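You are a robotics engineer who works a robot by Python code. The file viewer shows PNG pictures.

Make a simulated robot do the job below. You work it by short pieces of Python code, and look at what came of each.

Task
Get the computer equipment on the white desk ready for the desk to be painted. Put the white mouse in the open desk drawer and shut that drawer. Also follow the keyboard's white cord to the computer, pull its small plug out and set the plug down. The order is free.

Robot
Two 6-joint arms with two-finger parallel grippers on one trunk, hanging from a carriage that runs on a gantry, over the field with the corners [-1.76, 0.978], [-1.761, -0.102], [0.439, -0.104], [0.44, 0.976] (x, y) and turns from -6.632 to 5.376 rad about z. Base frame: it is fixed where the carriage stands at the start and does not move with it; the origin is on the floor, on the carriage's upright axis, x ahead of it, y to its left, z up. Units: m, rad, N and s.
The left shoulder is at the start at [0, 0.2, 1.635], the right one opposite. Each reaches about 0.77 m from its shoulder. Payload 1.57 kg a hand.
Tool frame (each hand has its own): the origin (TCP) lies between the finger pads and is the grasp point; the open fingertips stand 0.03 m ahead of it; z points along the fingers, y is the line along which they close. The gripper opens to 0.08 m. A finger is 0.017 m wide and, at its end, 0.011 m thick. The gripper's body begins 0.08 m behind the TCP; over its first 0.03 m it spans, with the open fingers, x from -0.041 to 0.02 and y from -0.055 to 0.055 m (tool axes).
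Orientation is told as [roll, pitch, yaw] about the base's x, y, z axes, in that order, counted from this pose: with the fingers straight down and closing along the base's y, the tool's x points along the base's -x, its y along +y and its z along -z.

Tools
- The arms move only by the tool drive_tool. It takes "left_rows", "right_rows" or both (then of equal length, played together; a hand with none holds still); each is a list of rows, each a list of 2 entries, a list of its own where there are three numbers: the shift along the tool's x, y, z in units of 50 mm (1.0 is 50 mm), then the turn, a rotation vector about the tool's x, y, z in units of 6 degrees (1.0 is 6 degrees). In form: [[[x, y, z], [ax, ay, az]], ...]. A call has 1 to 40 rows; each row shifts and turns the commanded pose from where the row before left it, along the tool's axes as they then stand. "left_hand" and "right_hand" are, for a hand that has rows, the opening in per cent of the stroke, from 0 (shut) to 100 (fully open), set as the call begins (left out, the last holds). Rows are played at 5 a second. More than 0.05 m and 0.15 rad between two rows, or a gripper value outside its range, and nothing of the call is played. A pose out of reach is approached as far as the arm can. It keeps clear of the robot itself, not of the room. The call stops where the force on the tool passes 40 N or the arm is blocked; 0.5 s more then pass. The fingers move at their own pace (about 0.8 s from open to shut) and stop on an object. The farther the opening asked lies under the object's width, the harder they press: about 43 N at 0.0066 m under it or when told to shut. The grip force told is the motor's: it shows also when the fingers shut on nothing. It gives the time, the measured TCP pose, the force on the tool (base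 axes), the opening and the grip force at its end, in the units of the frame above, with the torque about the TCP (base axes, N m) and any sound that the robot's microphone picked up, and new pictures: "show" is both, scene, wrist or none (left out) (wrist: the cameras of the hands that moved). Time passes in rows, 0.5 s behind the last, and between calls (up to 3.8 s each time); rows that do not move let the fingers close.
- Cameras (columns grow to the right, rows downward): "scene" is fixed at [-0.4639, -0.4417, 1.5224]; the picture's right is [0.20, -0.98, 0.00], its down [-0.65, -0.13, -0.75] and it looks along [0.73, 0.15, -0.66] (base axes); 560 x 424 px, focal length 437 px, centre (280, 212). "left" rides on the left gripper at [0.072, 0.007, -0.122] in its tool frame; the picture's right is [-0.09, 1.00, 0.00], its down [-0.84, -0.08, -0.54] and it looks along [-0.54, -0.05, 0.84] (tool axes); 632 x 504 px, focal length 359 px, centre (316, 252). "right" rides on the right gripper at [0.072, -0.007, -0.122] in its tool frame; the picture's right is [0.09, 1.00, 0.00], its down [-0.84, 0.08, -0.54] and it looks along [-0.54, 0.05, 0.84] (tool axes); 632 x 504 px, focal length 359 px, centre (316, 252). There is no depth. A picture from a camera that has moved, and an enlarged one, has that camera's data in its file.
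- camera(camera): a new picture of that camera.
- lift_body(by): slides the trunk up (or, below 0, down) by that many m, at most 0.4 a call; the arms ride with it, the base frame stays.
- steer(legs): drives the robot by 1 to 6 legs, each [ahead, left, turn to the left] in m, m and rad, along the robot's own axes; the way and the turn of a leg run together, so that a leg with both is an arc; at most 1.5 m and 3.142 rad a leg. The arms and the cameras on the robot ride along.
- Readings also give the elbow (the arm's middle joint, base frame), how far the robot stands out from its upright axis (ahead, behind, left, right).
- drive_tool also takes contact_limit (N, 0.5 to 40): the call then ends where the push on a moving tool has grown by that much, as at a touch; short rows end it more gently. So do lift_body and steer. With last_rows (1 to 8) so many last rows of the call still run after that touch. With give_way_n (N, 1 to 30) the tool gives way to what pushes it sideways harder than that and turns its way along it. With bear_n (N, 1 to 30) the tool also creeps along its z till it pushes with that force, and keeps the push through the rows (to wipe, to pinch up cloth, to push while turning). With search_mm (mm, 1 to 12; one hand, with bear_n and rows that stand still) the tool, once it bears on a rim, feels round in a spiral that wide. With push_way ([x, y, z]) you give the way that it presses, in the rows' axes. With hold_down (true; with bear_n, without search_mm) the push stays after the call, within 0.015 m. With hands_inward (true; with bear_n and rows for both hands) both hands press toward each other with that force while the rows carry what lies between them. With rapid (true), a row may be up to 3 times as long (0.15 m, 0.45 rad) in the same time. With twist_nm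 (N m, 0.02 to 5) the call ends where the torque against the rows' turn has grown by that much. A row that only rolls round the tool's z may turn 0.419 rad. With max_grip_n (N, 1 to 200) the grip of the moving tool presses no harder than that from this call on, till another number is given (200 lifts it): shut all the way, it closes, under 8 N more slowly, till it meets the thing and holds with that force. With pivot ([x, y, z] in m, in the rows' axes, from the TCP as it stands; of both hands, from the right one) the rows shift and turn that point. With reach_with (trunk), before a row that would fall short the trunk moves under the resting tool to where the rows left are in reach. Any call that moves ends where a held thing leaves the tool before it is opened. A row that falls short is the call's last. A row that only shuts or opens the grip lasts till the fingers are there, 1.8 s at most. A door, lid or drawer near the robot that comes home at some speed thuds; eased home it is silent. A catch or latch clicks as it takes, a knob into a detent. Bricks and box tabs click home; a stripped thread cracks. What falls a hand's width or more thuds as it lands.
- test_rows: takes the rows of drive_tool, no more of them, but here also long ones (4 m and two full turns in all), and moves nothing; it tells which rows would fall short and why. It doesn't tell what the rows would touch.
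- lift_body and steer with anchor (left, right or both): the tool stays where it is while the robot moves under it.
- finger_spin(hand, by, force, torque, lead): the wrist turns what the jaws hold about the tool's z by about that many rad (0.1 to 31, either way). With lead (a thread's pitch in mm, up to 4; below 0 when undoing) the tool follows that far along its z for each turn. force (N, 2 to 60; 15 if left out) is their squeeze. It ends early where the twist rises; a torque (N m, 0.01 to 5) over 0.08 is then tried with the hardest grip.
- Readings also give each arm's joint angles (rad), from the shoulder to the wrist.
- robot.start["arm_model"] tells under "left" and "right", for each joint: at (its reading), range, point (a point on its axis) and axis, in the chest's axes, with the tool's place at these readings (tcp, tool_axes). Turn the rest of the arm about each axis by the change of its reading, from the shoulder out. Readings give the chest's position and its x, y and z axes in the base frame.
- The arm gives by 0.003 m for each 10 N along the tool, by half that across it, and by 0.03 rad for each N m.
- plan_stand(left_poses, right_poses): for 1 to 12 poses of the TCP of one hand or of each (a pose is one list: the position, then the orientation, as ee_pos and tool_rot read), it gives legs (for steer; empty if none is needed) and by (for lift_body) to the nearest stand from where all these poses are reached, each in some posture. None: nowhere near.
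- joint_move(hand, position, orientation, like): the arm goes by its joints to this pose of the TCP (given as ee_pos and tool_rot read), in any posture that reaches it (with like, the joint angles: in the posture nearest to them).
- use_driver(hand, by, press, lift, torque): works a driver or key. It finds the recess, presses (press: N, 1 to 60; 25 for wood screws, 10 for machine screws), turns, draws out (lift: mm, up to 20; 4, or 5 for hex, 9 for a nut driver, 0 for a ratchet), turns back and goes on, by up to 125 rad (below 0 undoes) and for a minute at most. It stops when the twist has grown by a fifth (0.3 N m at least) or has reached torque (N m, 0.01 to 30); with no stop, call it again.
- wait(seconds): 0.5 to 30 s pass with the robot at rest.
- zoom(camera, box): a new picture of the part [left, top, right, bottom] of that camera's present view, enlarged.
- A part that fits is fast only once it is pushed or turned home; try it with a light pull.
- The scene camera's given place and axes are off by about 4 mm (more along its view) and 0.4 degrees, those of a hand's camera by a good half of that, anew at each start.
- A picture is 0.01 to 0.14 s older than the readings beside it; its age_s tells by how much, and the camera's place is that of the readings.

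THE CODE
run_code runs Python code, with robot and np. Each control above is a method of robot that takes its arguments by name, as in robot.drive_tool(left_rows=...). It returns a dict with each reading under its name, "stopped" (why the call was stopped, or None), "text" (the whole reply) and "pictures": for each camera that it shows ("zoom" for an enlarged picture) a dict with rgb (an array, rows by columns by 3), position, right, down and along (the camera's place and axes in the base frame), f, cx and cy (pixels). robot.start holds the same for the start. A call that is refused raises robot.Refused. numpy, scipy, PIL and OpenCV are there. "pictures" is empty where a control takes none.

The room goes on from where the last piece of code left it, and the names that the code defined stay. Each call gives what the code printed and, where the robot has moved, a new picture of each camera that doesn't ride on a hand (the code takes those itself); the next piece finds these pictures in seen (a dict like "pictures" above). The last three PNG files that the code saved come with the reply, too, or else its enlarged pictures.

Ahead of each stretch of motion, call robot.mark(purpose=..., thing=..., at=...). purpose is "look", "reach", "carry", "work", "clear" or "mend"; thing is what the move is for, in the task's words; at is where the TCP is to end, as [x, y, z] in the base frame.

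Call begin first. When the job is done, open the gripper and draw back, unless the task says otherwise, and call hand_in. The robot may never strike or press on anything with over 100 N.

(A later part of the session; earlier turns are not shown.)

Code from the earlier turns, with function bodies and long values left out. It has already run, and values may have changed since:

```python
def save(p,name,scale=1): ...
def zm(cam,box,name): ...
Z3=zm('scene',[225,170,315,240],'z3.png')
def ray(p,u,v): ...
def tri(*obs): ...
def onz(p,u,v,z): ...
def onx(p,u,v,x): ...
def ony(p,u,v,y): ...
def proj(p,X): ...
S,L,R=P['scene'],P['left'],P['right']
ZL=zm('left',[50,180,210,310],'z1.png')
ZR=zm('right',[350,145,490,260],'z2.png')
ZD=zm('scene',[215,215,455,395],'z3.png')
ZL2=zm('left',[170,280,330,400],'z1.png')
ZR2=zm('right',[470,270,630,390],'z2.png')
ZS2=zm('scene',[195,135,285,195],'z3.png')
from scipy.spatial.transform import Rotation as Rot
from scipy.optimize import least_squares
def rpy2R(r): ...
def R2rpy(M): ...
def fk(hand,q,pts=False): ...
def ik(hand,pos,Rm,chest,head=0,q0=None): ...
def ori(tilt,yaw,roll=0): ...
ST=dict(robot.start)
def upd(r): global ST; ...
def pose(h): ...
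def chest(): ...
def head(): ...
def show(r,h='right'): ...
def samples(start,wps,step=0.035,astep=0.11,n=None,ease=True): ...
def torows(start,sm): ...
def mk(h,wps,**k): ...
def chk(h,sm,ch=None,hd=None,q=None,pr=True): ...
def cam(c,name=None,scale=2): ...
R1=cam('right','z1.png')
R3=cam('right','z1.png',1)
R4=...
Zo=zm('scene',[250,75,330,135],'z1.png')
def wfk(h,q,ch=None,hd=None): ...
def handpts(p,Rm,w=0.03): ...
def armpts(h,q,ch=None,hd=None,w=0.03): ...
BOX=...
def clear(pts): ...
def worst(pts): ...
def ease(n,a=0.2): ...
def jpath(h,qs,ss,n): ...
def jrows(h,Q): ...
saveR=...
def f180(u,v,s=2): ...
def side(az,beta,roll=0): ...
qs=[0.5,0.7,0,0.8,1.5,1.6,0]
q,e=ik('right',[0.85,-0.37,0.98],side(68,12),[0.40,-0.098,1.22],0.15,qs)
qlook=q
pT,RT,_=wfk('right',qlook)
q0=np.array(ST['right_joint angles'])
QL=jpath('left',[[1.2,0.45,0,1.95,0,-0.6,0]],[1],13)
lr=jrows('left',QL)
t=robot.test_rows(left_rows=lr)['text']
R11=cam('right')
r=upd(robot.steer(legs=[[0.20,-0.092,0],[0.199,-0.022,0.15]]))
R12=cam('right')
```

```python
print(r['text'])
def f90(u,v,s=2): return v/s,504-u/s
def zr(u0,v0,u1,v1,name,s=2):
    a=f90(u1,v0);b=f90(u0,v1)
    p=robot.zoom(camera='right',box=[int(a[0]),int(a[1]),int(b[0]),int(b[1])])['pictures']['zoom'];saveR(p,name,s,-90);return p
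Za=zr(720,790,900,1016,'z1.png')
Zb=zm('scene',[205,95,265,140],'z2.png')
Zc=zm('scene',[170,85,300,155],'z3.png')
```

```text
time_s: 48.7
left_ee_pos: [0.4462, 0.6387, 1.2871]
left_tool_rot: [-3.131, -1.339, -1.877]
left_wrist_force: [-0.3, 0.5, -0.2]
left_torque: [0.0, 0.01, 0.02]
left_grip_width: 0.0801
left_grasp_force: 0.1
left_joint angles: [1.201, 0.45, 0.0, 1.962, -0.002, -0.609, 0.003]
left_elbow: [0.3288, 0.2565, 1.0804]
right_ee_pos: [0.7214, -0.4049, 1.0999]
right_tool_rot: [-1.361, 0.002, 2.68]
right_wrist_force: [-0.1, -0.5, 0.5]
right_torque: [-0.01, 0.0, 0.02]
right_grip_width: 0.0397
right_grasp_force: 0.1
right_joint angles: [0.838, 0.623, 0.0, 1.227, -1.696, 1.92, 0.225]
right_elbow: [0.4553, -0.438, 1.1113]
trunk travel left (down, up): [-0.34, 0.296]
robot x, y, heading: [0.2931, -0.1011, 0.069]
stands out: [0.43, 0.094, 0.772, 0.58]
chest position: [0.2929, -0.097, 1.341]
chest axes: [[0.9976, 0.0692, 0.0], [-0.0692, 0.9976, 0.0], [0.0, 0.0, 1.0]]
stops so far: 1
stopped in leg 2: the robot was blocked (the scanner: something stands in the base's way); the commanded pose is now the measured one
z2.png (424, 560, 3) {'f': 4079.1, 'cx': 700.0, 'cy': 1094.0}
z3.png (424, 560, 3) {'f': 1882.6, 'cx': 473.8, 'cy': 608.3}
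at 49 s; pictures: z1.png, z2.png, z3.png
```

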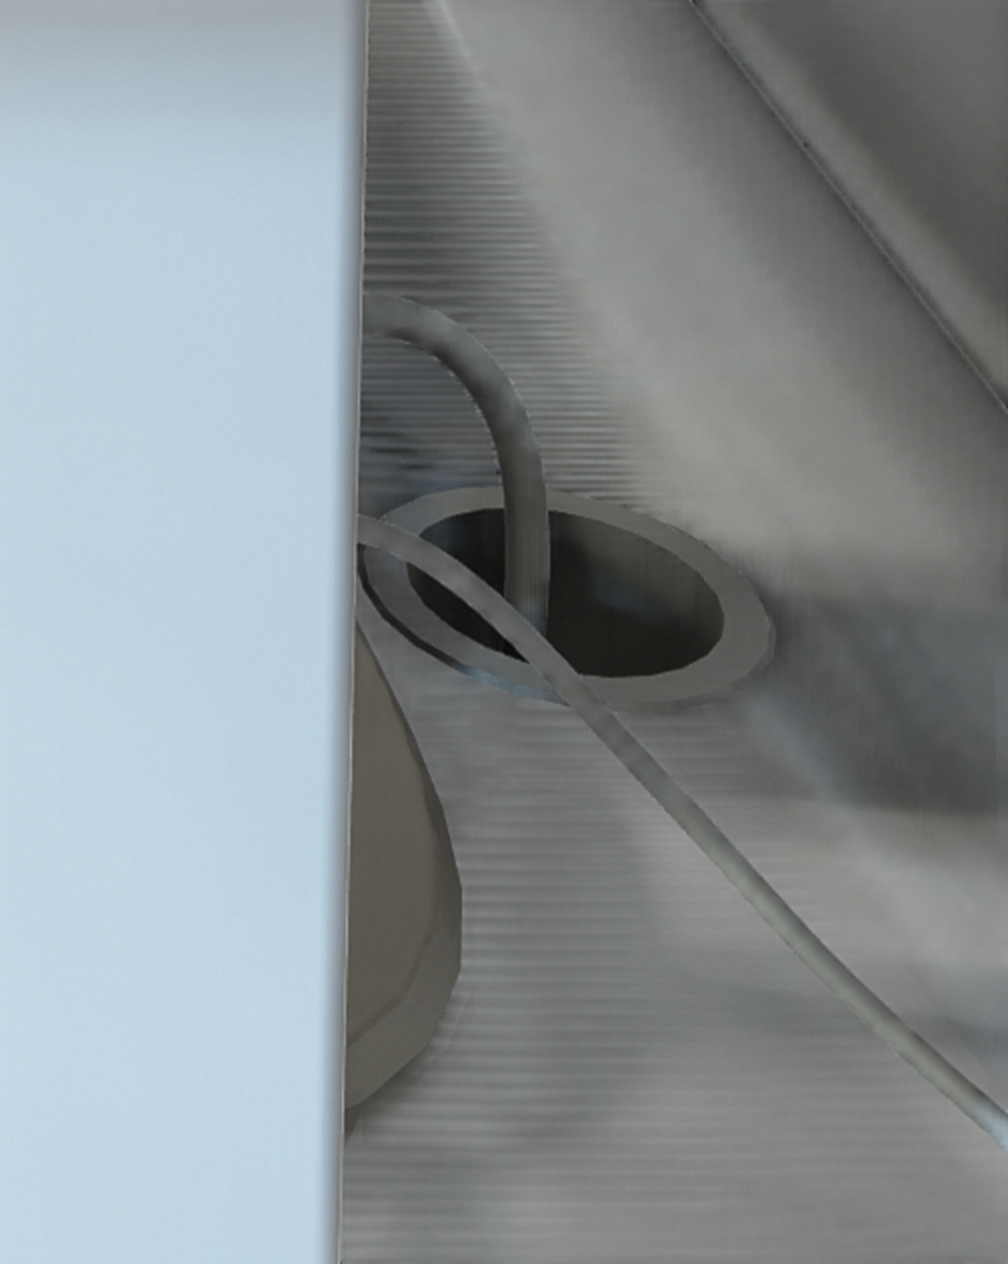

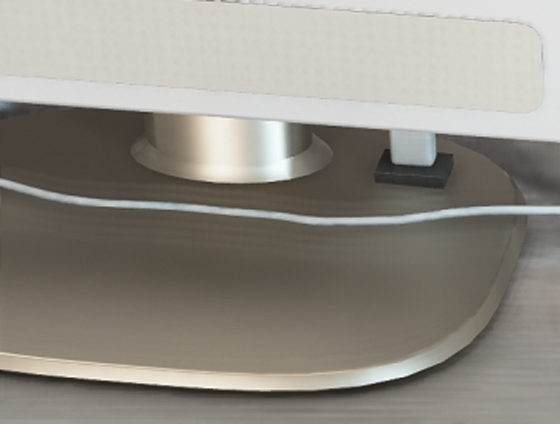

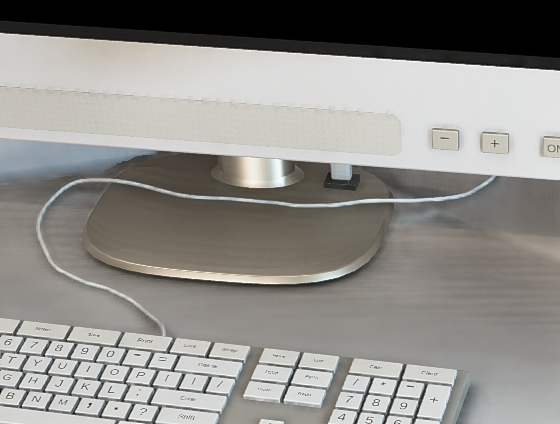

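```python
print('ON corner BR',tri((Zo,366,231),(R3,148/8,410+358/8),(R12,*f90(693,1059))),tri((R3,148/8,410+358/8),(R12,*f90(693,1059))))
print('kb BR top',tri((R12,*f90(370,1096)),(R11,*f90(995,1252)),(R,391.5,359.5)),'bottom',tri((R12,*f90(369,1113)),(R11,*f90(990,1262))))
print('cord at kb',tri((R12,*f90(449,883)),(R11,*f90(820,938))))
for y in (-0.06,-0.07,-0.08,-0.09): print('cord end',ony(Za,*f90(358,528),y))
for z in (0.775,0.78,0.785,0.79): print('socket',z,onz(Zb,375,182,z),onz(Zb,445,188,z),onz(Zb,453,168,z),'col',onz(Zb,131,152,z),onz(Zb,333,158,z))
for y in (-0.285,-0.29,-0.295): print('mon side',ony(R12,*f90(712,1133),y),ony(R12,*f90(777,1133),y),ony(R12,*f90(712,100),y),ony(R12,*f90(799,100),y))
print('mon left bottom',tri((R11,*f90(866,726)),(S,140,99)))
Zg=zm('scene',[340,5,465,95],'z1.png')
Zf=zr(520,790,760,1090,'z2.png')
```

```text
ON corner BR (array([ 0.777 , -0.2583,  0.8588]), [0.0062, 0.0032, 0.0034]) (array([ 0.7784, -0.2549,  0.8595]), [0.0003, 0.0003])
kb BR top (array([ 0.6039, -0.2139,  0.7824]), [0.0006, 0.0012, 0.0008]) bottom (array([ 0.603 , -0.2127,  0.7716]), [0.0014, 0.0014])
cord at kb (array([0.6081, 0.0058, 0.7812]), [0.0002, 0.0002])
cord end [ 0.8694 -0.06    0.8305]
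cord end [ 0.8666 -0.07    0.8367]
cord end [ 0.8638 -0.08    0.8429]
cord end [ 0.861  -0.09    0.8491]
socket 0.775 [ 0.8405 -0.0561  0.775 ] [ 0.8413 -0.0825  0.775 ] [ 0.8564 -0.0818  0.775 ] col [0.8444 0.0393 0.775 ] [ 0.8549 -0.036   0.775 ]
socket 0.78 [ 0.8318 -0.0586  0.78  ] [ 0.8325 -0.0849  0.78  ] [ 0.8476 -0.0842  0.78  ] col [0.8357 0.0361 0.78  ] [ 0.8461 -0.0387  0.78  ]
socket 0.785 [ 0.823  -0.0612  0.785 ] [ 0.8238 -0.0874  0.785 ] [ 0.8388 -0.0866  0.785 ] col [0.8269 0.0329 0.785 ] [ 0.8373 -0.0415  0.785 ]
socket 0.79 [ 0.8143 -0.0638  0.79  ] [ 0.8151 -0.0898  0.79  ] [ 0.8299 -0.089   0.79  ] col [0.8182 0.0297 0.79  ] [ 0.8285 -0.0442  0.79  ]
mon side [ 0.7824 -0.285   0.8514] [ 0.8089 -0.285   0.8537] [ 0.7724 -0.285   1.239 ] [ 0.7982 -0.285   1.2367]
mon side [ 0.7814 -0.29    0.8568] [ 0.8075 -0.29    0.8591] [ 0.7717 -0.29    1.2369] [ 0.797  -0.29    1.2346]
mon side [ 0.7805 -0.295   0.8622] [ 0.806  -0.295   0.8645] [ 0.7709 -0.295   1.2348] [ 0.7957 -0.295   1.2326]
mon left bottom (array([0.7537, 0.2779, 0.8434]), [0.0011, 0.0011])
z1.png (424, 560, 3) {'f': 1958.0, 'cx': -268.8, 'cy': 937.8}
at 49 s; pictures: z1.png, z2.png
```

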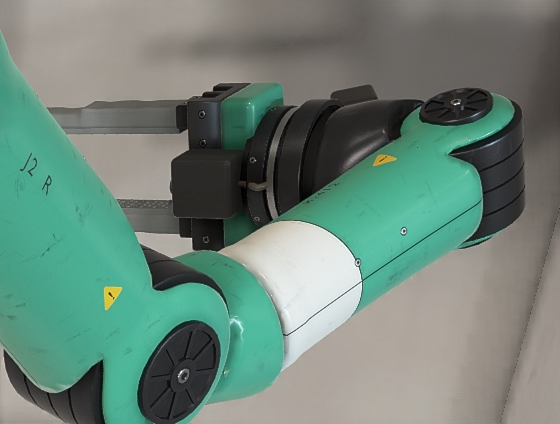

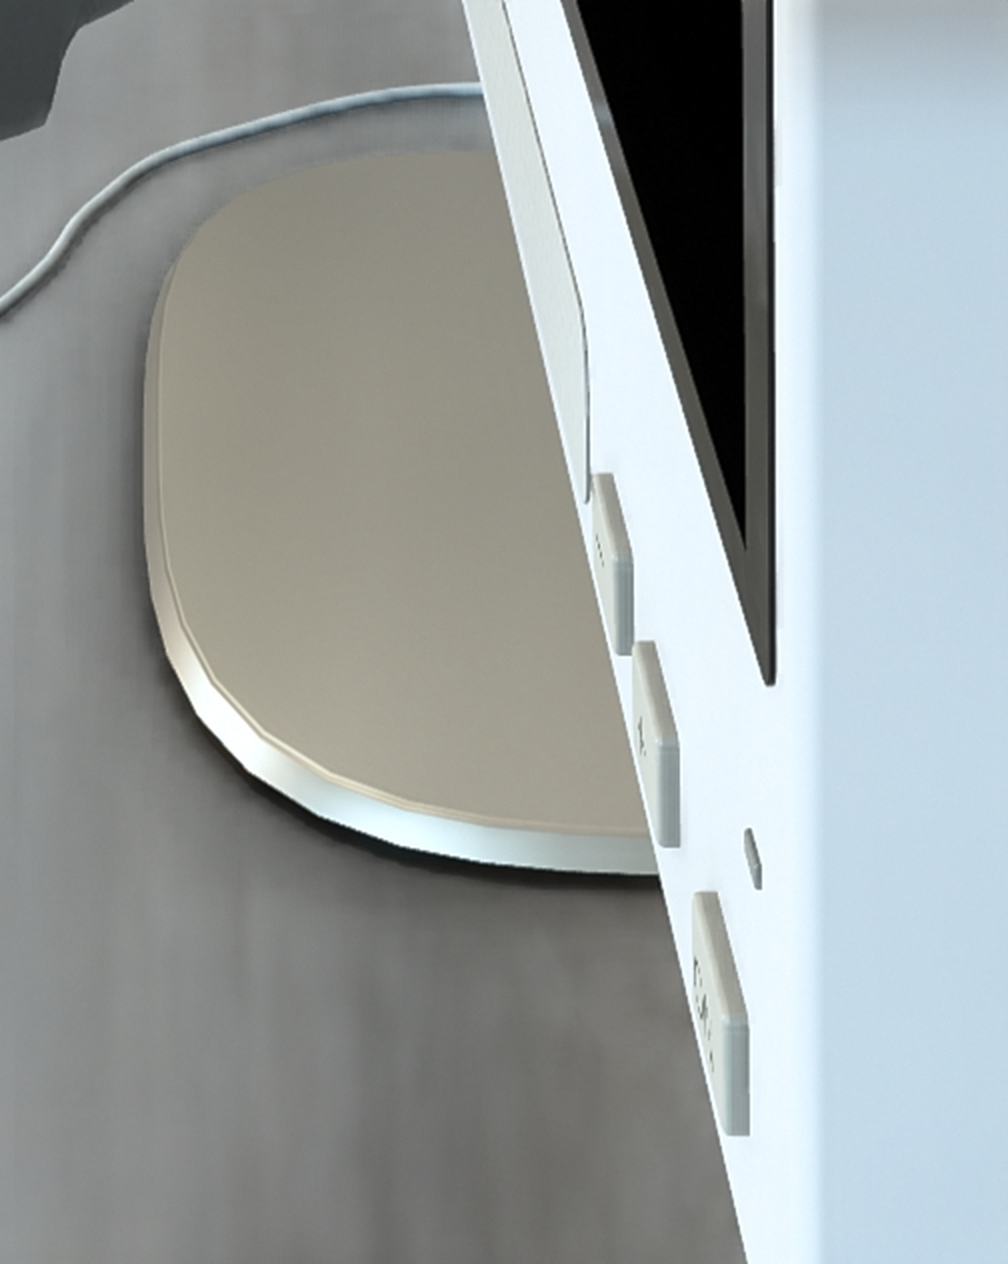

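```python
BOX['mon']=([0.765,-0.29,0.846],[0.81,0.29,1.3]);BOX['desk']=([0.34,-0.78,0.63],[1.0,0.88,0.77])
print(side(3,13,-90).round(2),side(3,13,90).round(2))
up=90 if side(3,13,90)[2,0]>0 else -90
ch=chest();hd=head()
for h in (1.23,1.20,1.17):
    print('---',h)
    q=np.array(ST['right_joint angles']);print('now',worst(armpts('right',q,[ch[0],ch[1],h],hd)),worst(armpts('left',ST['left_joint angles'],[ch[0],ch[1],h],hd)))
    for nm,p,Rm in [('look',[0.84,-0.365,0.96],side(62,18)),('back',[0.70,-0.33,0.93],side(50,16,up*.25)),('mid',[0.68,-0.2,0.88],side(25,14,up*.65)),('pre',[0.70,-0.078,0.84],side(3,13,up)),('g',[0.828,-0.07,0.807],side(3,13,up)),('out',[0.70,-0.16,0.85],side(3,13,up)),('set',[0.66,-0.28,0.80],side(3,50,up))]:
        q,e=ik('right',p,Rm,[ch[0],ch[1],h],hd,q);print(nm,q.round(2),round(e,4),worst(armpts('right',q,[ch[0],ch[1],h],hd)))
```

```text
[[ 0.22  0.05  0.97]
 [ 0.01 -1.    0.05]
 [ 0.97 -0.   -0.22]] [[-0.22 -0.05  0.97]
 [-0.01  1.    0.05]
 [-0.97 -0.   -0.22]]
--- 1.23
now ('flower', 0.081, 'body') ('desk', 0.142, 'upper')
look [ 0.61  1.08  0.    0.25 -1.89  1.54 -0.24] 0.0001 ('mon', 0.056, 'finger')
back [ 0.74  0.92  0.    0.03 -1.78  1.73 -0.98] 0.0916 ('flower', -0.011, 'w')
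mid [ 0.19  0.43  0.    0.03 -0.67  1.46 -2.3 ] 0.1367 ('desk', -0.058, 'w')
pre [-0.54  0.48  0.    0.03  0.34  1.18 -3.  ] 0.1212 ('desk', -0.058, 'w')
g [-0.33  0.71  0.    0.03  0.09  0.66 -3.  ] 0.0705 ('kb', -0.019, 'w')
out [-0.31  0.42  0.    0.03  0.17  1.3  -3.  ] 0.1236 ('desk', -0.058, 'w')
set [ 0.41  0.38  0.    0.03 -0.78  0.99 -2.69] 0.1878 ('desk', -0.058, 'w')
--- 1.2
now ('flower', 0.051, 'body') ('desk', 0.112, 'upper')
look [ 0.61  0.96  0.    0.64 -1.88  1.63  0.02] 0.0 ('mon', 0.056, 'finger')
back [ 0.73  0.22  0.    1.83 -1.83  1.67  0.08] 0.0 ('mon', 0.044, 'finger')
mid [ 0.05 -0.31  0.    2.16 -2.46  0.67 -0.13] 0.0 ('mon', 0.049, 'finger')
pre [-0.34 -0.14  0.    1.7  -2.86  0.13 -0.21] 0.0876 ('kb', 0.009, 'w')
g [-0.55  0.39  0.    1.01 -1.43 -0.56 -1.6 ] 0.0 ('mon', 0.009, 'body')
out [-0.55 -0.19  0.    1.92 -0.98 -0.68 -2.14] 0.0 ('mon', 0.031, 'finger')
set [-0.05 -0.3   0.    2.13 -0.12 -0.96 -3.  ] 0.0406 ('desk', -0.01, 'finger')
--- 1.17
now ('flower', 0.022, 'body') ('desk', 0.082, 'upper')
look [ 0.61  0.95  0.    0.79 -1.87  1.67  0.15] 0.0 ('mon', 0.056, 'finger')
back [ 0.73  0.26  0.    1.91 -1.82  1.7   0.2 ] 0.0 ('mon', 0.044, 'finger')
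mid [ 0.05 -0.28  0.    2.27 -2.55  0.77 -0.  ] 0.0 ('mon', 0.049, 'finger')
pre [-0.32 -0.15  0.    1.84 -2.86  0.25 -0.21] 0.0908 ('kb', 0.009, 'w')
g [-0.55  0.36  0.    1.19 -1.2  -0.59 -1.87] 0.0 ('mon', 0.009, 'body')
out [-0.55 -0.18  0.    2.04 -0.86 -0.76 -2.3 ] 0.0 ('mon', 0.031, 'finger')
set [-0.05 -0.33  0.    2.21 -0.12 -0.96 -3.  ] 0.0527 ('desk', -0.01, 'finger')
at 49 s; pictures: none, as the robot has not moved
```

```python
r=upd(robot.lift_body(by=-0.135));show(r)
R13=cam('right');saveR(R13,'z1.png',2,-90)
wp=[([0.835,-0.365,0.965],side(62,18))]
sm=samples(pose('right'),wp,step=0.025);o=chk('right',sm,pr=False)
print([(round(e,4),worst(armpts('right',q,w=0.04))) for q,e in o])
rows=torows(pose('right'),sm);t=robot.test_rows(right_rows=rows)['text'];print(t)
```

```text
stopped the arm was blocked (the scanner: something stands in the trunk's way); the commanded pose is now the measured one t 51.1
  right_ee_pos [0.7196, -0.4041, 1.0703]
  right_tool_rot [-1.361, 0.002, 2.68]
  right_wrist_force [-0.4, 0.1, -0.4]
  right_torque [0.01, 0.01, -0.05]
  right_grip_width 0.0397
  right_grasp_force 0.0
  right_joint angles [0.838, 0.623, 0.0, 1.229, -1.696, 1.92, 0.227]
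  chest position [0.294, -0.0974, 1.3122]
  robot x, y, heading [0.2931, -0.1011, 0.069]
  * stops so far 2
[(0.0, ('mon', 0.081, 'finger')), (0.0, ('mon', 0.073, 'finger')), (0.0, ('mon', 0.066, 'finger')), (0.0, ('mon', 0.061, 'finger')), (0.0, ('mon', 0.055, 'finger')), (0.0, ('mon', 0.05, 'finger')), (0.0085, ('mon', 0.044, 'finger')), (0.0163, ('mon', 0.043, 'finger')), (0.019, ('mon', 0.043, 'finger'))]
right hand would fall short: row 7, 8, 9 (row 7: the arm is stretched; short by 0.021 m and 0.017 rad; the last pose is in reach with the trunk moved by -0.1 m; with reach_with the robot looks for a place from which the rows are in reach)
at 51 s; pictures: scene, z1.png
```

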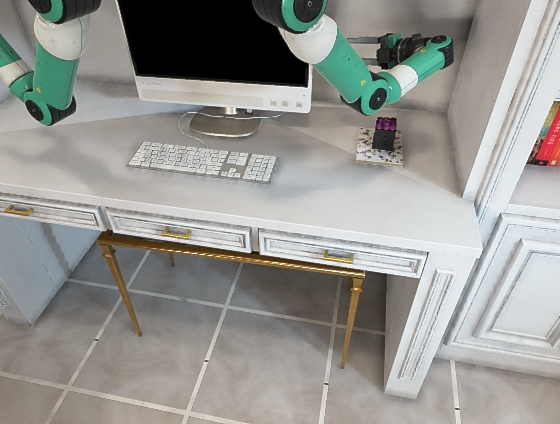

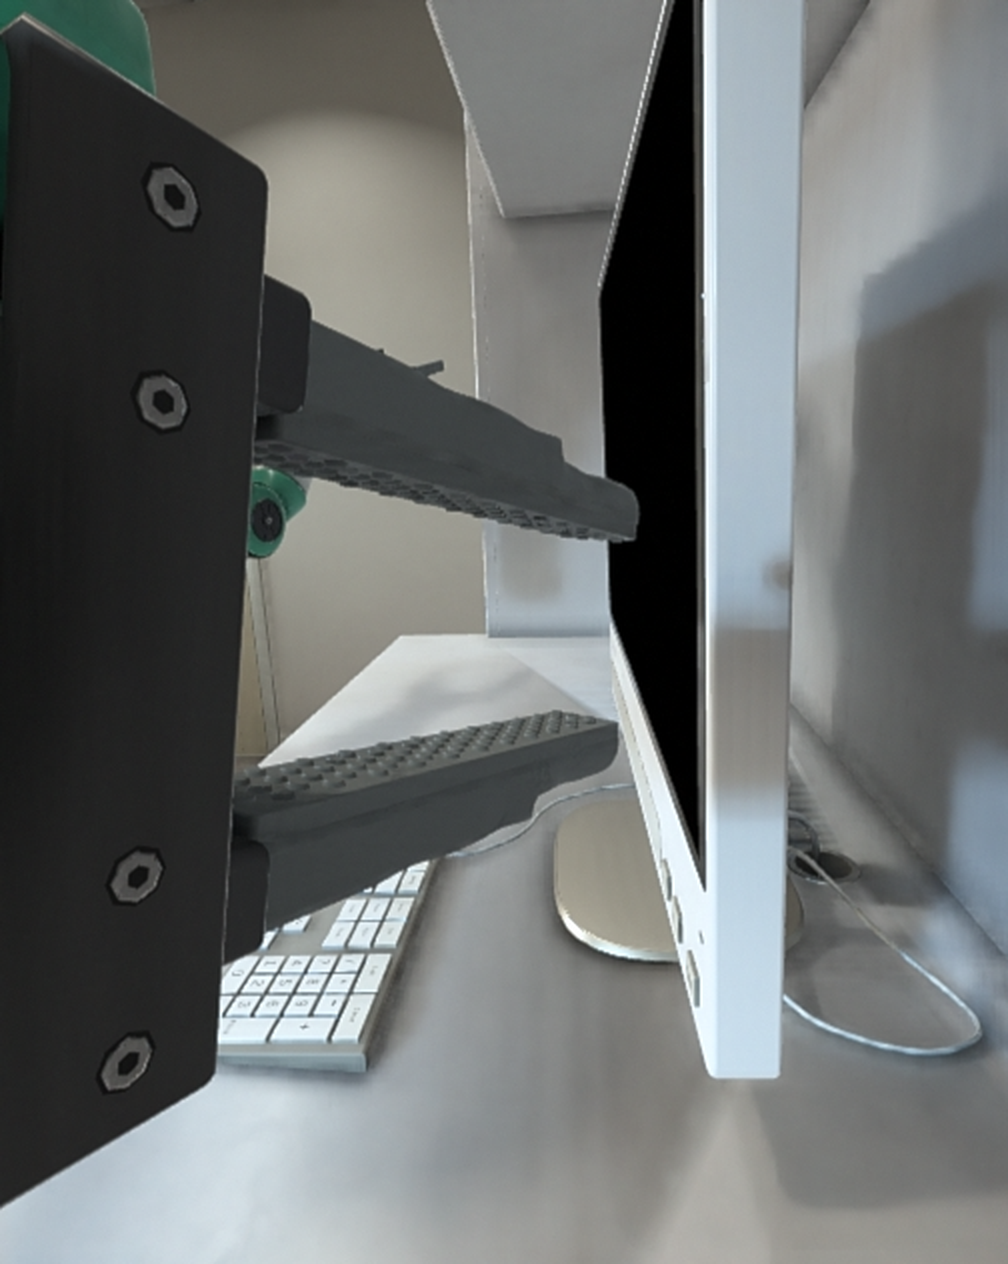

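```python
print(r['text'])
L13=cam('left');saveR(L13,'z1.png',1.5,180)
S13=cam('scene','z2.png',2)
Zu=zr(200,0,640,560,'z3.png',1.5)
```

```text
time_s: 51.1
left_ee_pos: [0.4453, 0.6393, 1.2584]
left_tool_rot: [-3.132, -1.339, -1.877]
left_wrist_force: [0.2, 0.8, -0.3]
left_torque: [-0.04, 0.0, 0.0]
left_grip_width: 0.0801
left_grasp_force: 0.0
left_joint angles: [1.201, 0.45, 0.0, 1.962, 0.0, -0.611, 0.002]
left_elbow: [0.3262, 0.2576, 1.0523]
right_ee_pos: [0.7196, -0.4041, 1.0703]
right_tool_rot: [-1.361, 0.002, 2.68]
right_wrist_force: [-0.4, 0.1, -0.4]
right_torque: [0.01, 0.01, -0.05]
right_grip_width: 0.0397
right_grasp_force: 0.0
right_joint angles: [0.838, 0.623, 0.0, 1.229, -1.696, 1.92, 0.227]
right_elbow: [0.4532, -0.4385, 1.0851]
trunk travel left (down, up): [-0.311, 0.325]
robot x, y, heading: [0.2931, -0.1011, 0.069]
stands out: [0.43, 0.094, 0.772, 0.58]
chest position: [0.294, -0.0974, 1.3122]
chest axes: [[0.9976, 0.0692, 0.0], [-0.0692, 0.9976, 0.0], [0.0, 0.0, 1.0]]
stops so far: 2
stopped: the arm was blocked (the scanner: something stands in the trunk's way); the commanded pose is now the measured one
at 51 s; pictures: z1.png, z2.png, z3.png
```

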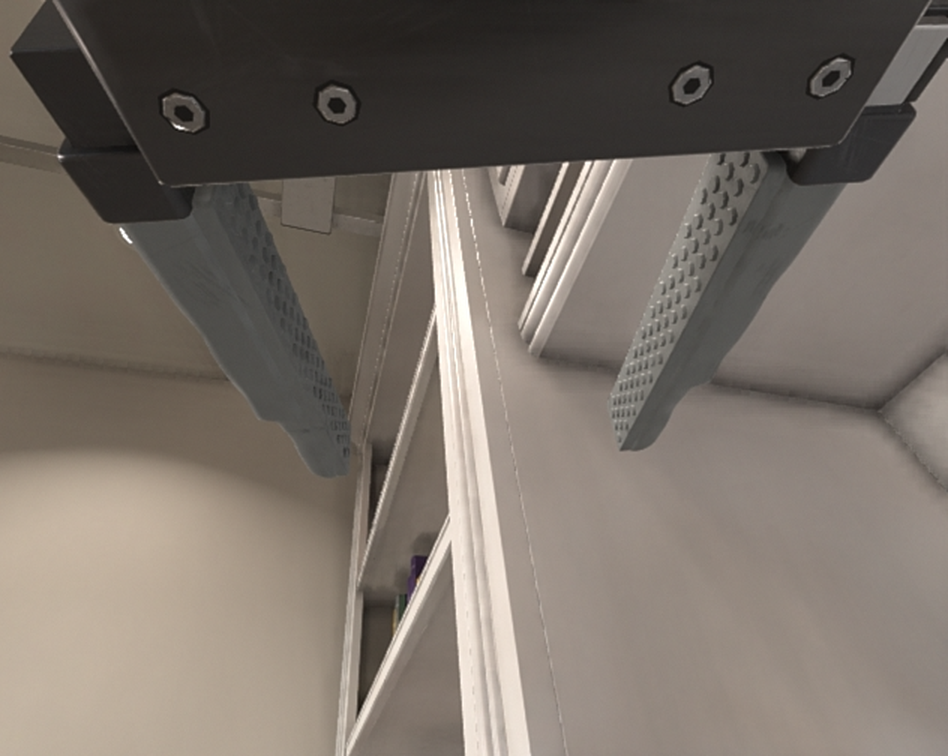

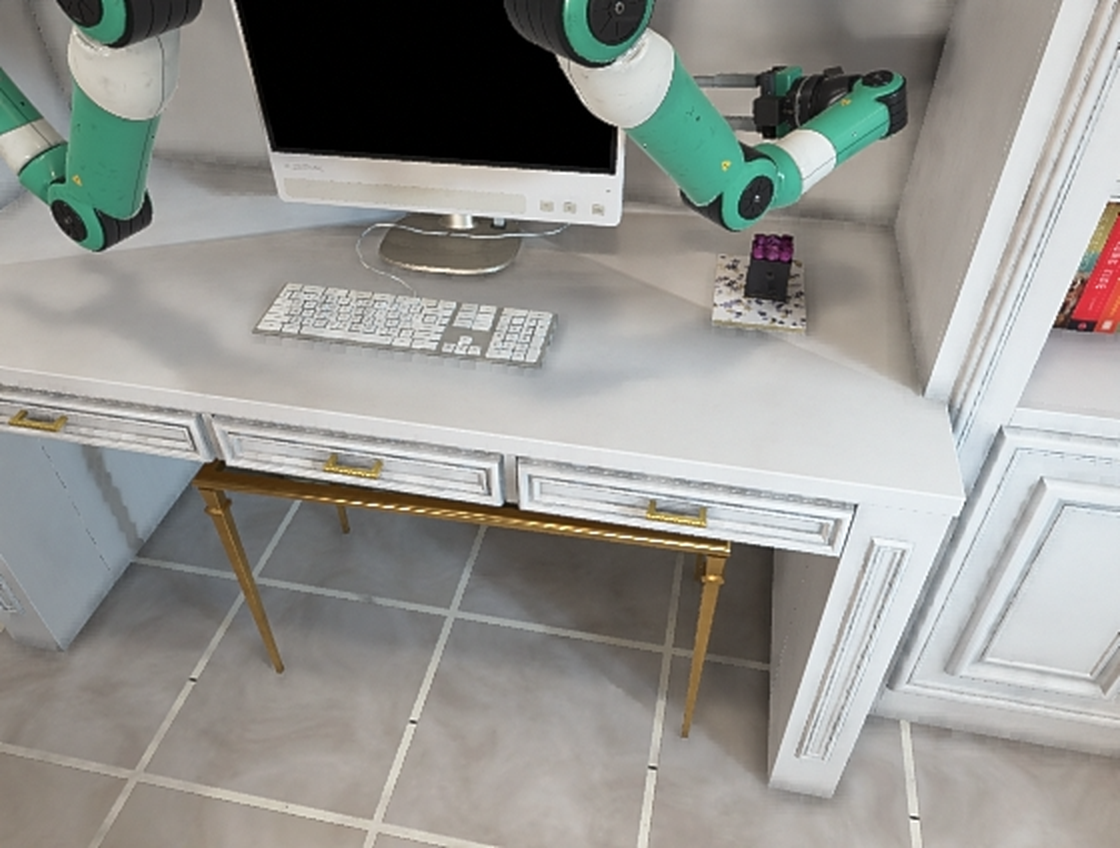

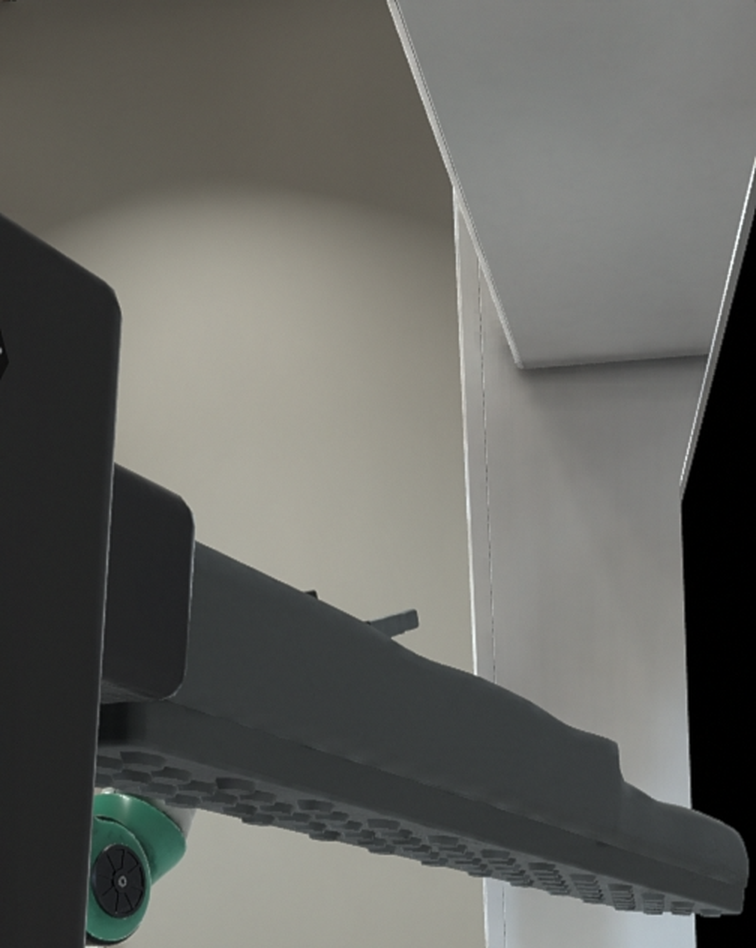

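```python
wp=[([0.828,-0.368,1.072],side(62,11))]
sm=samples(pose('right'),wp,step=0.025);o=chk('right',sm,pr=False)
print([(round(e,4),worst(armpts('right',q,w=0.04))) for q,e in o],o[-1][0])
rows=torows(pose('right'),sm);t=robot.test_rows(right_rows=rows)['text'];print(t)
if 'every row' in t:
    robot.mark(purpose='look',thing="small plug of the keyboard's white cord",at=wp[0][0])
    r=upd(robot.drive_tool(right_rows=rows));show(r)
    R14=cam('right');saveR(R14,'z1.png',2,-90)
    u,v=proj(R14,[0.85,-0.07,0.81]);print(u,v)
    Zp=robot.zoom(camera='right',box=[int(u-63),int(v-50),int(u+63),int(v+50)])['pictures']['zoom'];saveR(Zp,'z2.png',2,-90)
```

```text
[(0.0, ('mon', 0.078, 'finger')), (0.0, ('mon', 0.068, 'finger')), (0.0, ('mon', 0.061, 'finger')), (0.0, ('mon', 0.053, 'finger')), (0.0, ('mon', 0.05, 'finger')), (0.0, ('mon', 0.051, 'finger'))] [ 0.6384  0.9138  0.      0.6339 -1.7652  1.6453 -0.0381]
every row is in reach
stopped None t 52.8
  right_ee_pos [0.828, -0.3715, 1.0719]
  right_tool_rot [-1.381, 0.0, 2.655]
  right_wrist_force [-0.4, -0.5, 0.0]
  right_torque [-0.01, 0.0, -0.01]
  right_grip_width 0.0397
  right_grasp_force 0.2
  right_joint angles [0.641, 0.934, 0.0, 0.595, -1.765, 1.646, -0.058]
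  chest position [0.294, -0.0974, 1.3122]
  robot x, y, heading [0.2931, -0.1011, 0.069]
  * right joints allow a turn about the tool's z of [2.967, -2.967]
  * stops so far 2
458.6852589075603 207.78673531242399
at 53 s; pictures: scene, z1.png, z2.png
```

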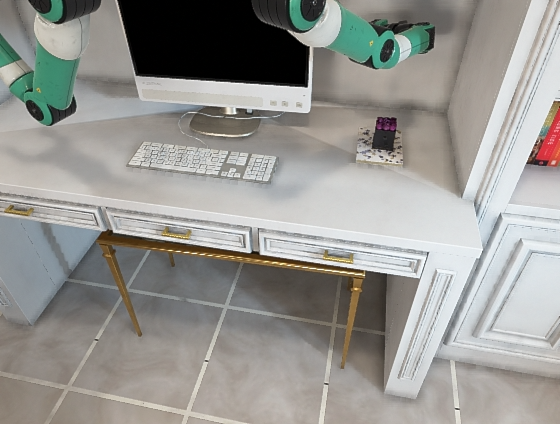

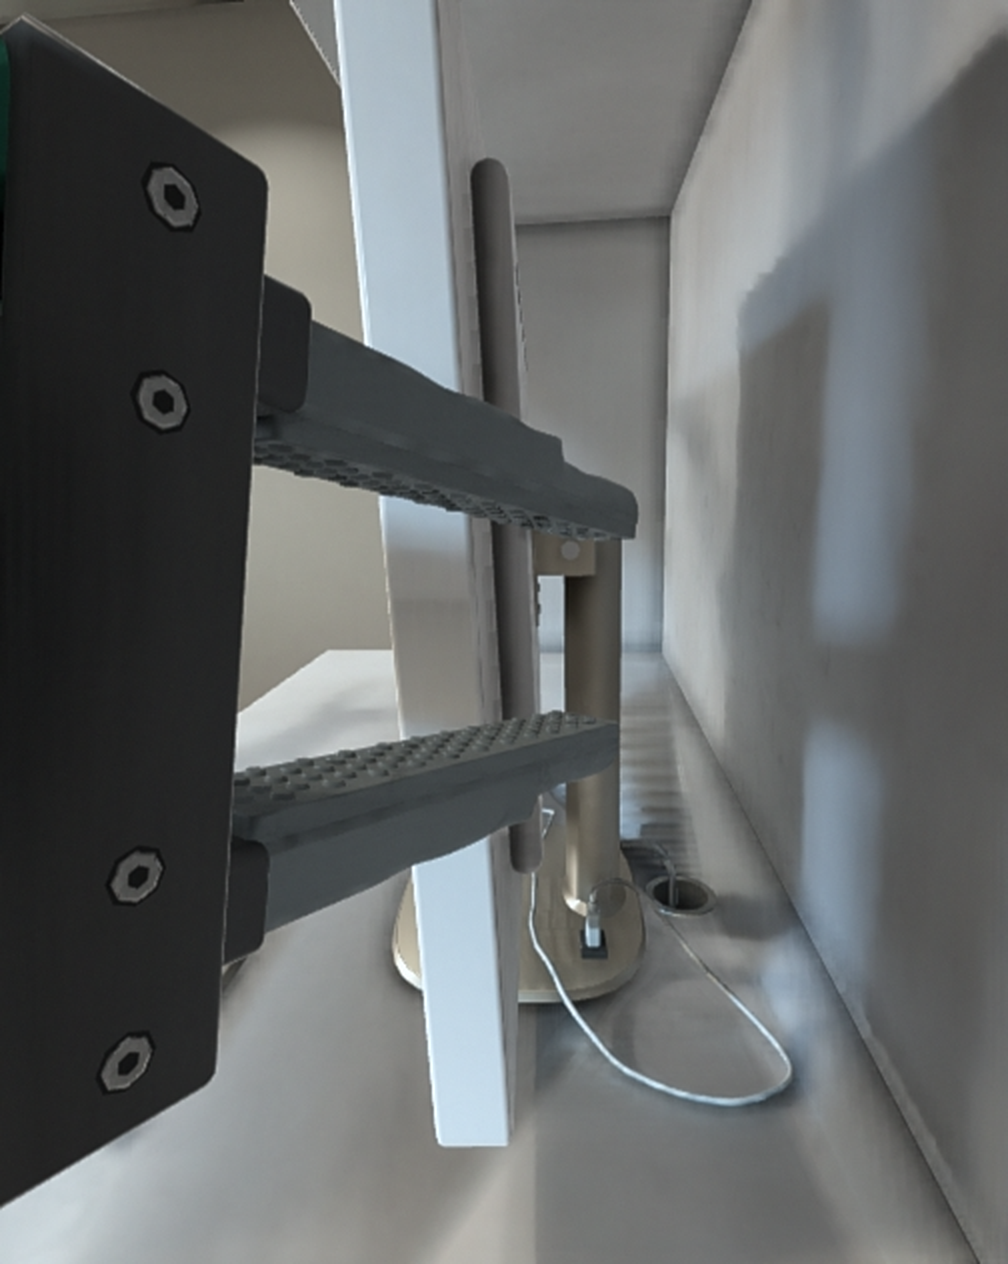

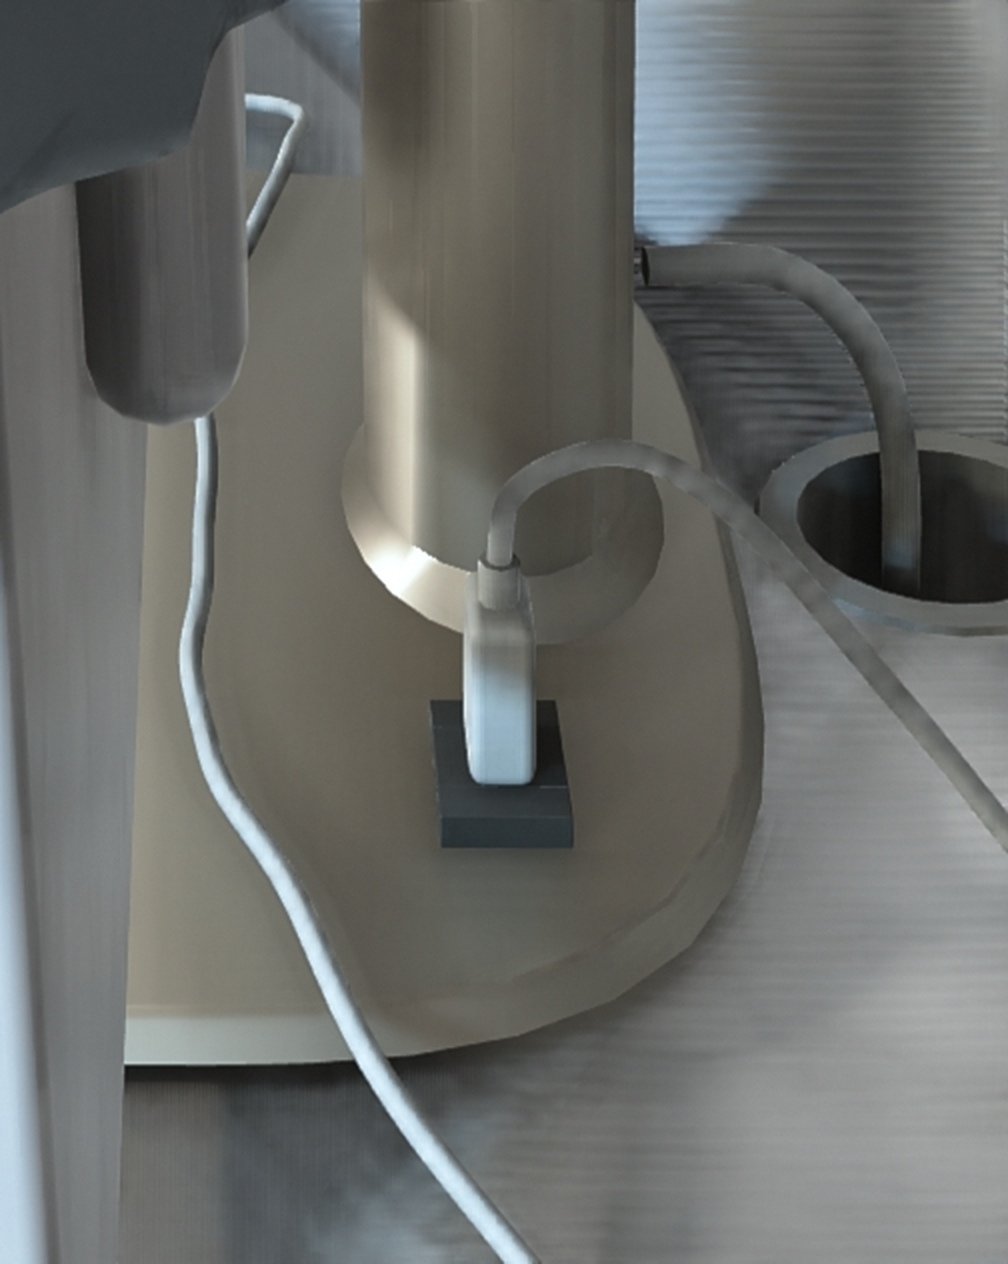

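```python
OBS={
'menu':[('L',ZL2,526,139),('R',ZR2,307,165),('S',ZS2,107,254),('R',R1,382.5,332)],
'enter':[('L',ZL2,560,229),('R',ZR2,282,258),('S',ZS2,116,202)],
'left':[('L',ZL2,411,148),('R',ZR2,193,157),('S',ZS2,182,264),('R',R11,*f90(692,1025)),('R',R12,*f90(289,943))],
'zero':[('L',ZL2,178,163),('S',ZS2,338,283),('R',R1,298,286.5),('R',R11,*f90(720,1127))],
'slotf':[('L',ZL,89,131),('R',ZR,199,103),('S',Z3,324,294),('R',R1,331,33)],
'n1':[('R',R4,233/2,408/2),('R',R,180.5,110),('S',ZD,352,120)],
'n2':[('R',R4,179/2,229/2),('R',R,167,35),('S',ZD,354,172)],
'on':[('S',Zo,366,231),('R',R3,148/8,410+358/8),('R',Zf,*f90(730,1135))],
'ontop':[('S',Zo,367,199),('R',R3,68/8,410+508/8),('R',Zf,*f90(724,1022))],
'plus':[('S',Zo,266,223),('R',Zf,*f90(664,847))],
'minus':[('S',Zo,185,216),('R',Zf,*f90(618,655))],
'sFRb':[('S',Zb,445,188.5),('R',Zp,*f90(443,848))],
'sFRt':[('S',Zb,446,179),('R',Zp,*f90(442,818))],
'sBRt':[('S',Zb,454,155),('R',Zp,*f90(573,816))],
'sFLt':[('S',Zb,376,171),('R',Zp,*f90(431,701))],
'monBRback':[('R',R12,*f90(776,1133)),('R',R13,*f90(779,1077)),('R',R14,*f90(507,1145))],
'monBRfront':[('R',R12,*f90(712,1133)),('R',R13,*f90(711,1077)),('R',R14,*f90(440,1145))],
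}
keys=list(OBS)
def corr_cam(p,d):
    Cm=np.c_[p['right'],p['down'],p['along']];C2=Cm@Rot.from_rotvec(d[3:]).as_matrix()
    q=dict(p);q['position']=np.array(p['position'])+Cm@d[:3];q['right'],q['down'],q['along']=C2.T;return q
def res(x):
    D={'S':x[:6],'R':x[6:12],'L':x[12:18]};o=[x[:3]/0.004,x[3:6]/0.007,x[6:9]/0.002,x[9:12]/0.004,x[12:15]/0.002,x[15:18]/0.004]
    for i,k in enumerate(keys):
        X=x[18+3*i:21+3*i]
        for c,p,u,v in OBS[k]:
            q=corr_cam(p,D[c]);dist=np.linalg.norm(X-q['position'])
            o.append((proj(q,X)-[u,v])/p['f']*dist/0.001)
    return np.concatenate(o)
x0=np.r_[np.zeros(18),np.concatenate([tri(*[o[1:] for o in OBS[k]])[0] for k in keys])]
s=least_squares(res,x0,loss='soft_l1');print(s.x[:18].reshape(3,6),np.sqrt(np.mean(s.fun**2)))
DC={'S':s.x[:6],'R':s.x[6:12],'L':s.x[12:18]}
PT={k:s.x[18+3*i:21+3*i] for i,k in enumerate(keys)}
for k in keys: print(k,PT[k])
Zpc=corr_cam(Zp,DC['R']);Zbc=corr_cam(Zb,DC['S'])
c=(PT['sBRt']+PT['sFLt'])/2;print('socket centre',c)
print('plug: right face bottom',ony(Zpc,*f90(502,783),c[1]-0.008),'right face top',ony(Zpc,*f90(502,630),c[1]-0.008),'relief top',ony(Zpc,*f90(499,562),c[1]),'arc top',ony(Zpc,*f90(600,440),c[1]-.005))
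print('foot edge',onz(Zpc,*f90(200,1065),0.77),ony(Zpc,*f90(200,1015),onz(Zpc,*f90(200,1065),0.77)[1]+0.001))
for z in (0.843,0.846,0.85): print('bottom edge',z,onz(corr_cam(Zo,DC['S']),400,269,z),onz(Zbc,415,131,z),onz(Zbc,0,103,z),onz(corr_cam(Zc,DC['S']),0,138,z))
print('cord',[onz(Zpc,*f90(u,v),0.782) for u,v in [(205,430),(190,660),(230,810),(330,980)]])
print('loop',[onz(corr_cam(R14,DC['R']),*f90(u,v),0.772) for u,v in [(600,1045),(660,1087),(730,1102),(788,1075),(750,1020)]])
print('foot front',[onz(corr_cam(Zf,DC['R']),*f90(u,v),0.77) for u,v in [(143,450),(165,655),(243,768),(400,845),(650,875)]])
```

```text
[[ 0.0005  0.001  -0.0004  0.0047 -0.0055 -0.0023]
 [ 0.      0.0006 -0.0007  0.0023 -0.0007 -0.0019]
 [ 0.0022 -0.0026 -0.0002  0.0022  0.0029  0.002 ]] 0.5493290246306322
menu [ 0.4981 -0.0416  0.7789]
enter [ 0.5348 -0.0345  0.7821]
left [ 0.4985 -0.0777  0.7787]
zero [ 0.4977 -0.152   0.7796]
slotf [ 0.3435 -0.266   0.776 ]
n1 [ 0.3345 -0.5049  0.6612]
n2 [ 0.2582 -0.5113  0.6618]
on [ 0.7795 -0.255   0.8596]
ontop [ 0.7786 -0.2553  0.8752]
plus [ 0.7778 -0.2095  0.8593]
minus [ 0.776  -0.1724  0.8596]
sFRb [ 0.8437 -0.0731  0.7799]
sFRt [ 0.8434 -0.0735  0.7844]
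sBRt [ 0.8612 -0.0721  0.7846]
sFLt [ 0.8424 -0.0474  0.7848]
monBRback [ 0.8115 -0.2793  0.8492]
monBRfront [ 0.7847 -0.2768  0.8446]
socket centre [ 0.8518 -0.0597  0.7847]
plug: right face bottom [ 0.8519 -0.0677  0.7866] right face top [ 0.8519 -0.0677  0.81  ] relief top [ 0.8517 -0.0597  0.8151] arc top [ 0.865  -0.0647  0.837 ]
foot edge [ 0.8121 -0.1042  0.77  ] [ 0.8122 -0.1032  0.7766]
bottom edge 0.843 [ 0.7782 -0.2714  0.843 ] [ 0.7693 -0.0844  0.843 ] [0.76   0.0631 0.843 ] [0.7568 0.1832 0.843 ]
bottom edge 0.846 [ 0.7727 -0.2721  0.846 ] [ 0.7638 -0.086   0.846 ] [0.7546 0.0608 0.846 ] [0.7514 0.1805 0.846 ]
bottom edge 0.85 [ 0.7654 -0.2731  0.85  ] [ 0.7566 -0.0881  0.85  ] [0.7474 0.0578 0.85  ] [0.7442 0.1768 0.85  ]
cord [array([0.8066, 0.0274, 0.782 ]), array([ 0.8074, -0.0353,  0.782 ]), array([ 0.8147, -0.0693,  0.782 ]), array([ 0.8289, -0.1025,  0.782 ])]
loop [array([ 0.8534, -0.1397,  0.772 ]), array([ 0.8851, -0.1677,  0.772 ]), array([ 0.9212, -0.1751,  0.772 ]), array([ 0.9571, -0.1549,  0.772 ]), array([ 0.9463, -0.1137,  0.772 ])]
foot front [array([0.7003, 0.0079, 0.77  ]), array([ 0.7073, -0.0565,  0.77  ]), array([ 0.7221, -0.0859,  0.77  ]), array([ 0.7485, -0.1029,  0.77  ]), array([ 0.7891, -0.107 ,  0.77  ])]
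at 53 s; pictures: none, as the robot has not moved
```

```python
def intool(p,pos,Rm):
    q=dict(p);q['position']=Rm.T@(np.array(p['position'])-pos)
    for k in('right','down','along'): q[k]=Rm.T@p[k]
    return q
Rt=intool(corr_cam(R,DC['R']),np.array(robot.start['right_ee_pos']),rpy2R(robot.start['right_tool_rot']));print(Rt['position'])
for nm,y,pts in [('-y',-0.04,[(448,366),(451,430),(250,715),(305,745),(350,540),(378,590)]),('+y',0.04,[(811,398),(796,458),(993,770),(922,780),(900,585),(858,620)])]:
    print(nm,[ony(Rt,u/2,v/2,y)[[0,2]].tolist() for u,v in pts])
AZ=2.6
G=side(AZ,14,up);pg=np.array([0.852,-0.060,0.798])-0.023*G[:,2];ppre=pg-0.15*G[:,2];print(pg,ppre)
print(robot.plan_stand(right_poses=[list(pg)+list(R2rpy(G)),list(ppre)+list(R2rpy(G))])['text'])
for b in [(0.2,0.24,0.3,1.17),(0.15,0.24,0.5,1.17),(0.12,0.22,0.7,1.17),(0.2,0.26,0.069,1.15)]:
    print('---',b);q=[0.8,0,0,1.8,-2.2,0.7,-0.9]
    for nm,p,Rm in [('pre',ppre,G),('g',pg,G),('pull',pg+[0,0,0.015],G),('out',[0.72,-0.13,0.83],G),('set',[0.68,-0.20,0.80],side(25,65,up))]:
        q,e=ik('right',p,Rm,[b[0],b[1],b[3]],b[2],q);print(nm,q.round(2),round(e,4),worst(armpts('right',q,[b[0],b[1],b[3]],b[2])),wfk('right',q,[b[0],b[1],b[3]],b[2])[2][3].round(3))
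    print('left',wfk('left',ST['left_joint angles'],[b[0],b[1],b[3]],b[2])[0])
```

```text
[ 0.07   -0.0053 -0.1223]
-y [[0.0078, 0.0249], [-0.0076, 0.0248], [0.0071, -0.0707], [-0.0086, -0.062], [0.0072, -0.0391], [-0.0087, -0.0311]]
+y [[0.0078, 0.0247], [-0.0075, 0.0248], [0.0071, -0.0718], [-0.0076, -0.0623], [0.0068, -0.0395], [-0.008, -0.0307]]
[ 0.8297 -0.061   0.8036] [ 0.6843 -0.0676  0.8399]
legs: [[0.0468, -0.0057, 0.0]]
by: -0.2
--- (0.2, 0.24, 0.3, 1.17)
pre [ 0.85 -0.09  0.    1.92 -2.25  0.78 -0.88] 0.0 ('kb', 0.029, 'body') [0.265 0.045 0.865]
g [ 0.63  0.36  0.    1.18 -2.11  0.43 -1.08] 0.0 ('mon', 0.008, 'body') [0.39  0.005 0.899]
pull [ 0.63  0.35  0.    1.25 -2.23  0.47 -0.95] 0.0 ('mon', 0.003, 'finger') [0.388 0.005 0.898]
out [ 0.96  0.12  0.    1.63 -2.11  0.82 -1.06] 0.0 ('kb', 0.02, 'body') [0.315 0.006 0.874]
set [ 1.01  0.66  0.    1.28 -2.74  1.74 -1.04] 0.0 ('desk', -0.002, 'finger') [ 0.419 -0.089  0.951]
left [0.18   0.9917 1.116 ]
--- (0.15, 0.24, 0.5, 1.17)
pre [ 1.07 -0.02  0.    1.85 -2.23  0.79 -0.91] 0.0 ('kb', 0.029, 'body') [0.268 0.05  0.866]
g [ 0.86  0.44  0.    1.05 -1.99  0.43 -1.21] 0.0 ('mon', 0.008, 'body') [0.394 0.01  0.91 ]
pull [ 0.86  0.43  0.    1.14 -2.13  0.46 -1.06] 0.0 ('mon', 0.003, 'finger') [0.391 0.011 0.908]
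out [ 1.17  0.19  0.    1.54 -2.08  0.82 -1.09] 0.0 ('kb', 0.02, 'body') [0.317 0.008 0.879]
set [ 1.22  0.74  0.    1.13 -2.74  1.67 -1.08] 0.0 ('desk', -0.002, 'finger') [ 0.417 -0.086  0.968]
left [-0.019   0.9728  1.116 ]
--- (0.12, 0.22, 0.7, 1.17)
pre [ 1.29 -0.03  0.    1.86 -2.22  0.8  -0.92] 0.0 ('kb', 0.029, 'body') [0.27  0.053 0.866]
g [ 1.06  0.43  0.    1.07 -2.    0.44 -1.21] 0.0 ('mon', 0.008, 'body') [0.395 0.012 0.909]
pull [ 1.06  0.42  0.    1.15 -2.13  0.47 -1.07] 0.0 ('mon', 0.003, 'finger') [0.392 0.013 0.907]
out [ 1.39  0.19  0.    1.55 -2.07  0.83 -1.1 ] 0.0 ('kb', 0.02, 'body') [0.318 0.01  0.879]
set [ 1.43  0.73  0.    1.13 -2.74  1.67 -1.08] 0.0 ('desk', -0.002, 'finger') [ 0.419 -0.084  0.968]
left [-0.1912  0.9046  1.116 ]
--- (0.2, 0.26, 0.069, 1.15)
pre [ 0.57  0.07  0.    1.83 -2.35  0.79 -0.77] 0.0 ('kb', 0.029, 'body') [0.262 0.035 0.85 ]
g [ 0.39  0.55  0.    0.94 -2.03  0.4  -1.17] 0.0 ('mon', 0.008, 'body') [0.392 0.002 0.91 ]
pull [ 0.39  0.54  0.    1.03 -2.17  0.43 -1.01] 0.0 ('mon', 0.003, 'finger') [0.389 0.003 0.907]
out [ 0.68  0.28  0.    1.51 -2.16  0.79 -0.99] 0.0 ('kb', 0.02, 'body') [ 0.308 -0.005  0.868]
set [ 0.74  0.85  0.    0.99 -2.75  1.62 -1.04] 0.0 ('desk', -0.002, 'finger') [ 0.409 -0.094  0.975]
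left [0.3526 0.9963 1.096 ]
at 53 s; pictures: scene
```

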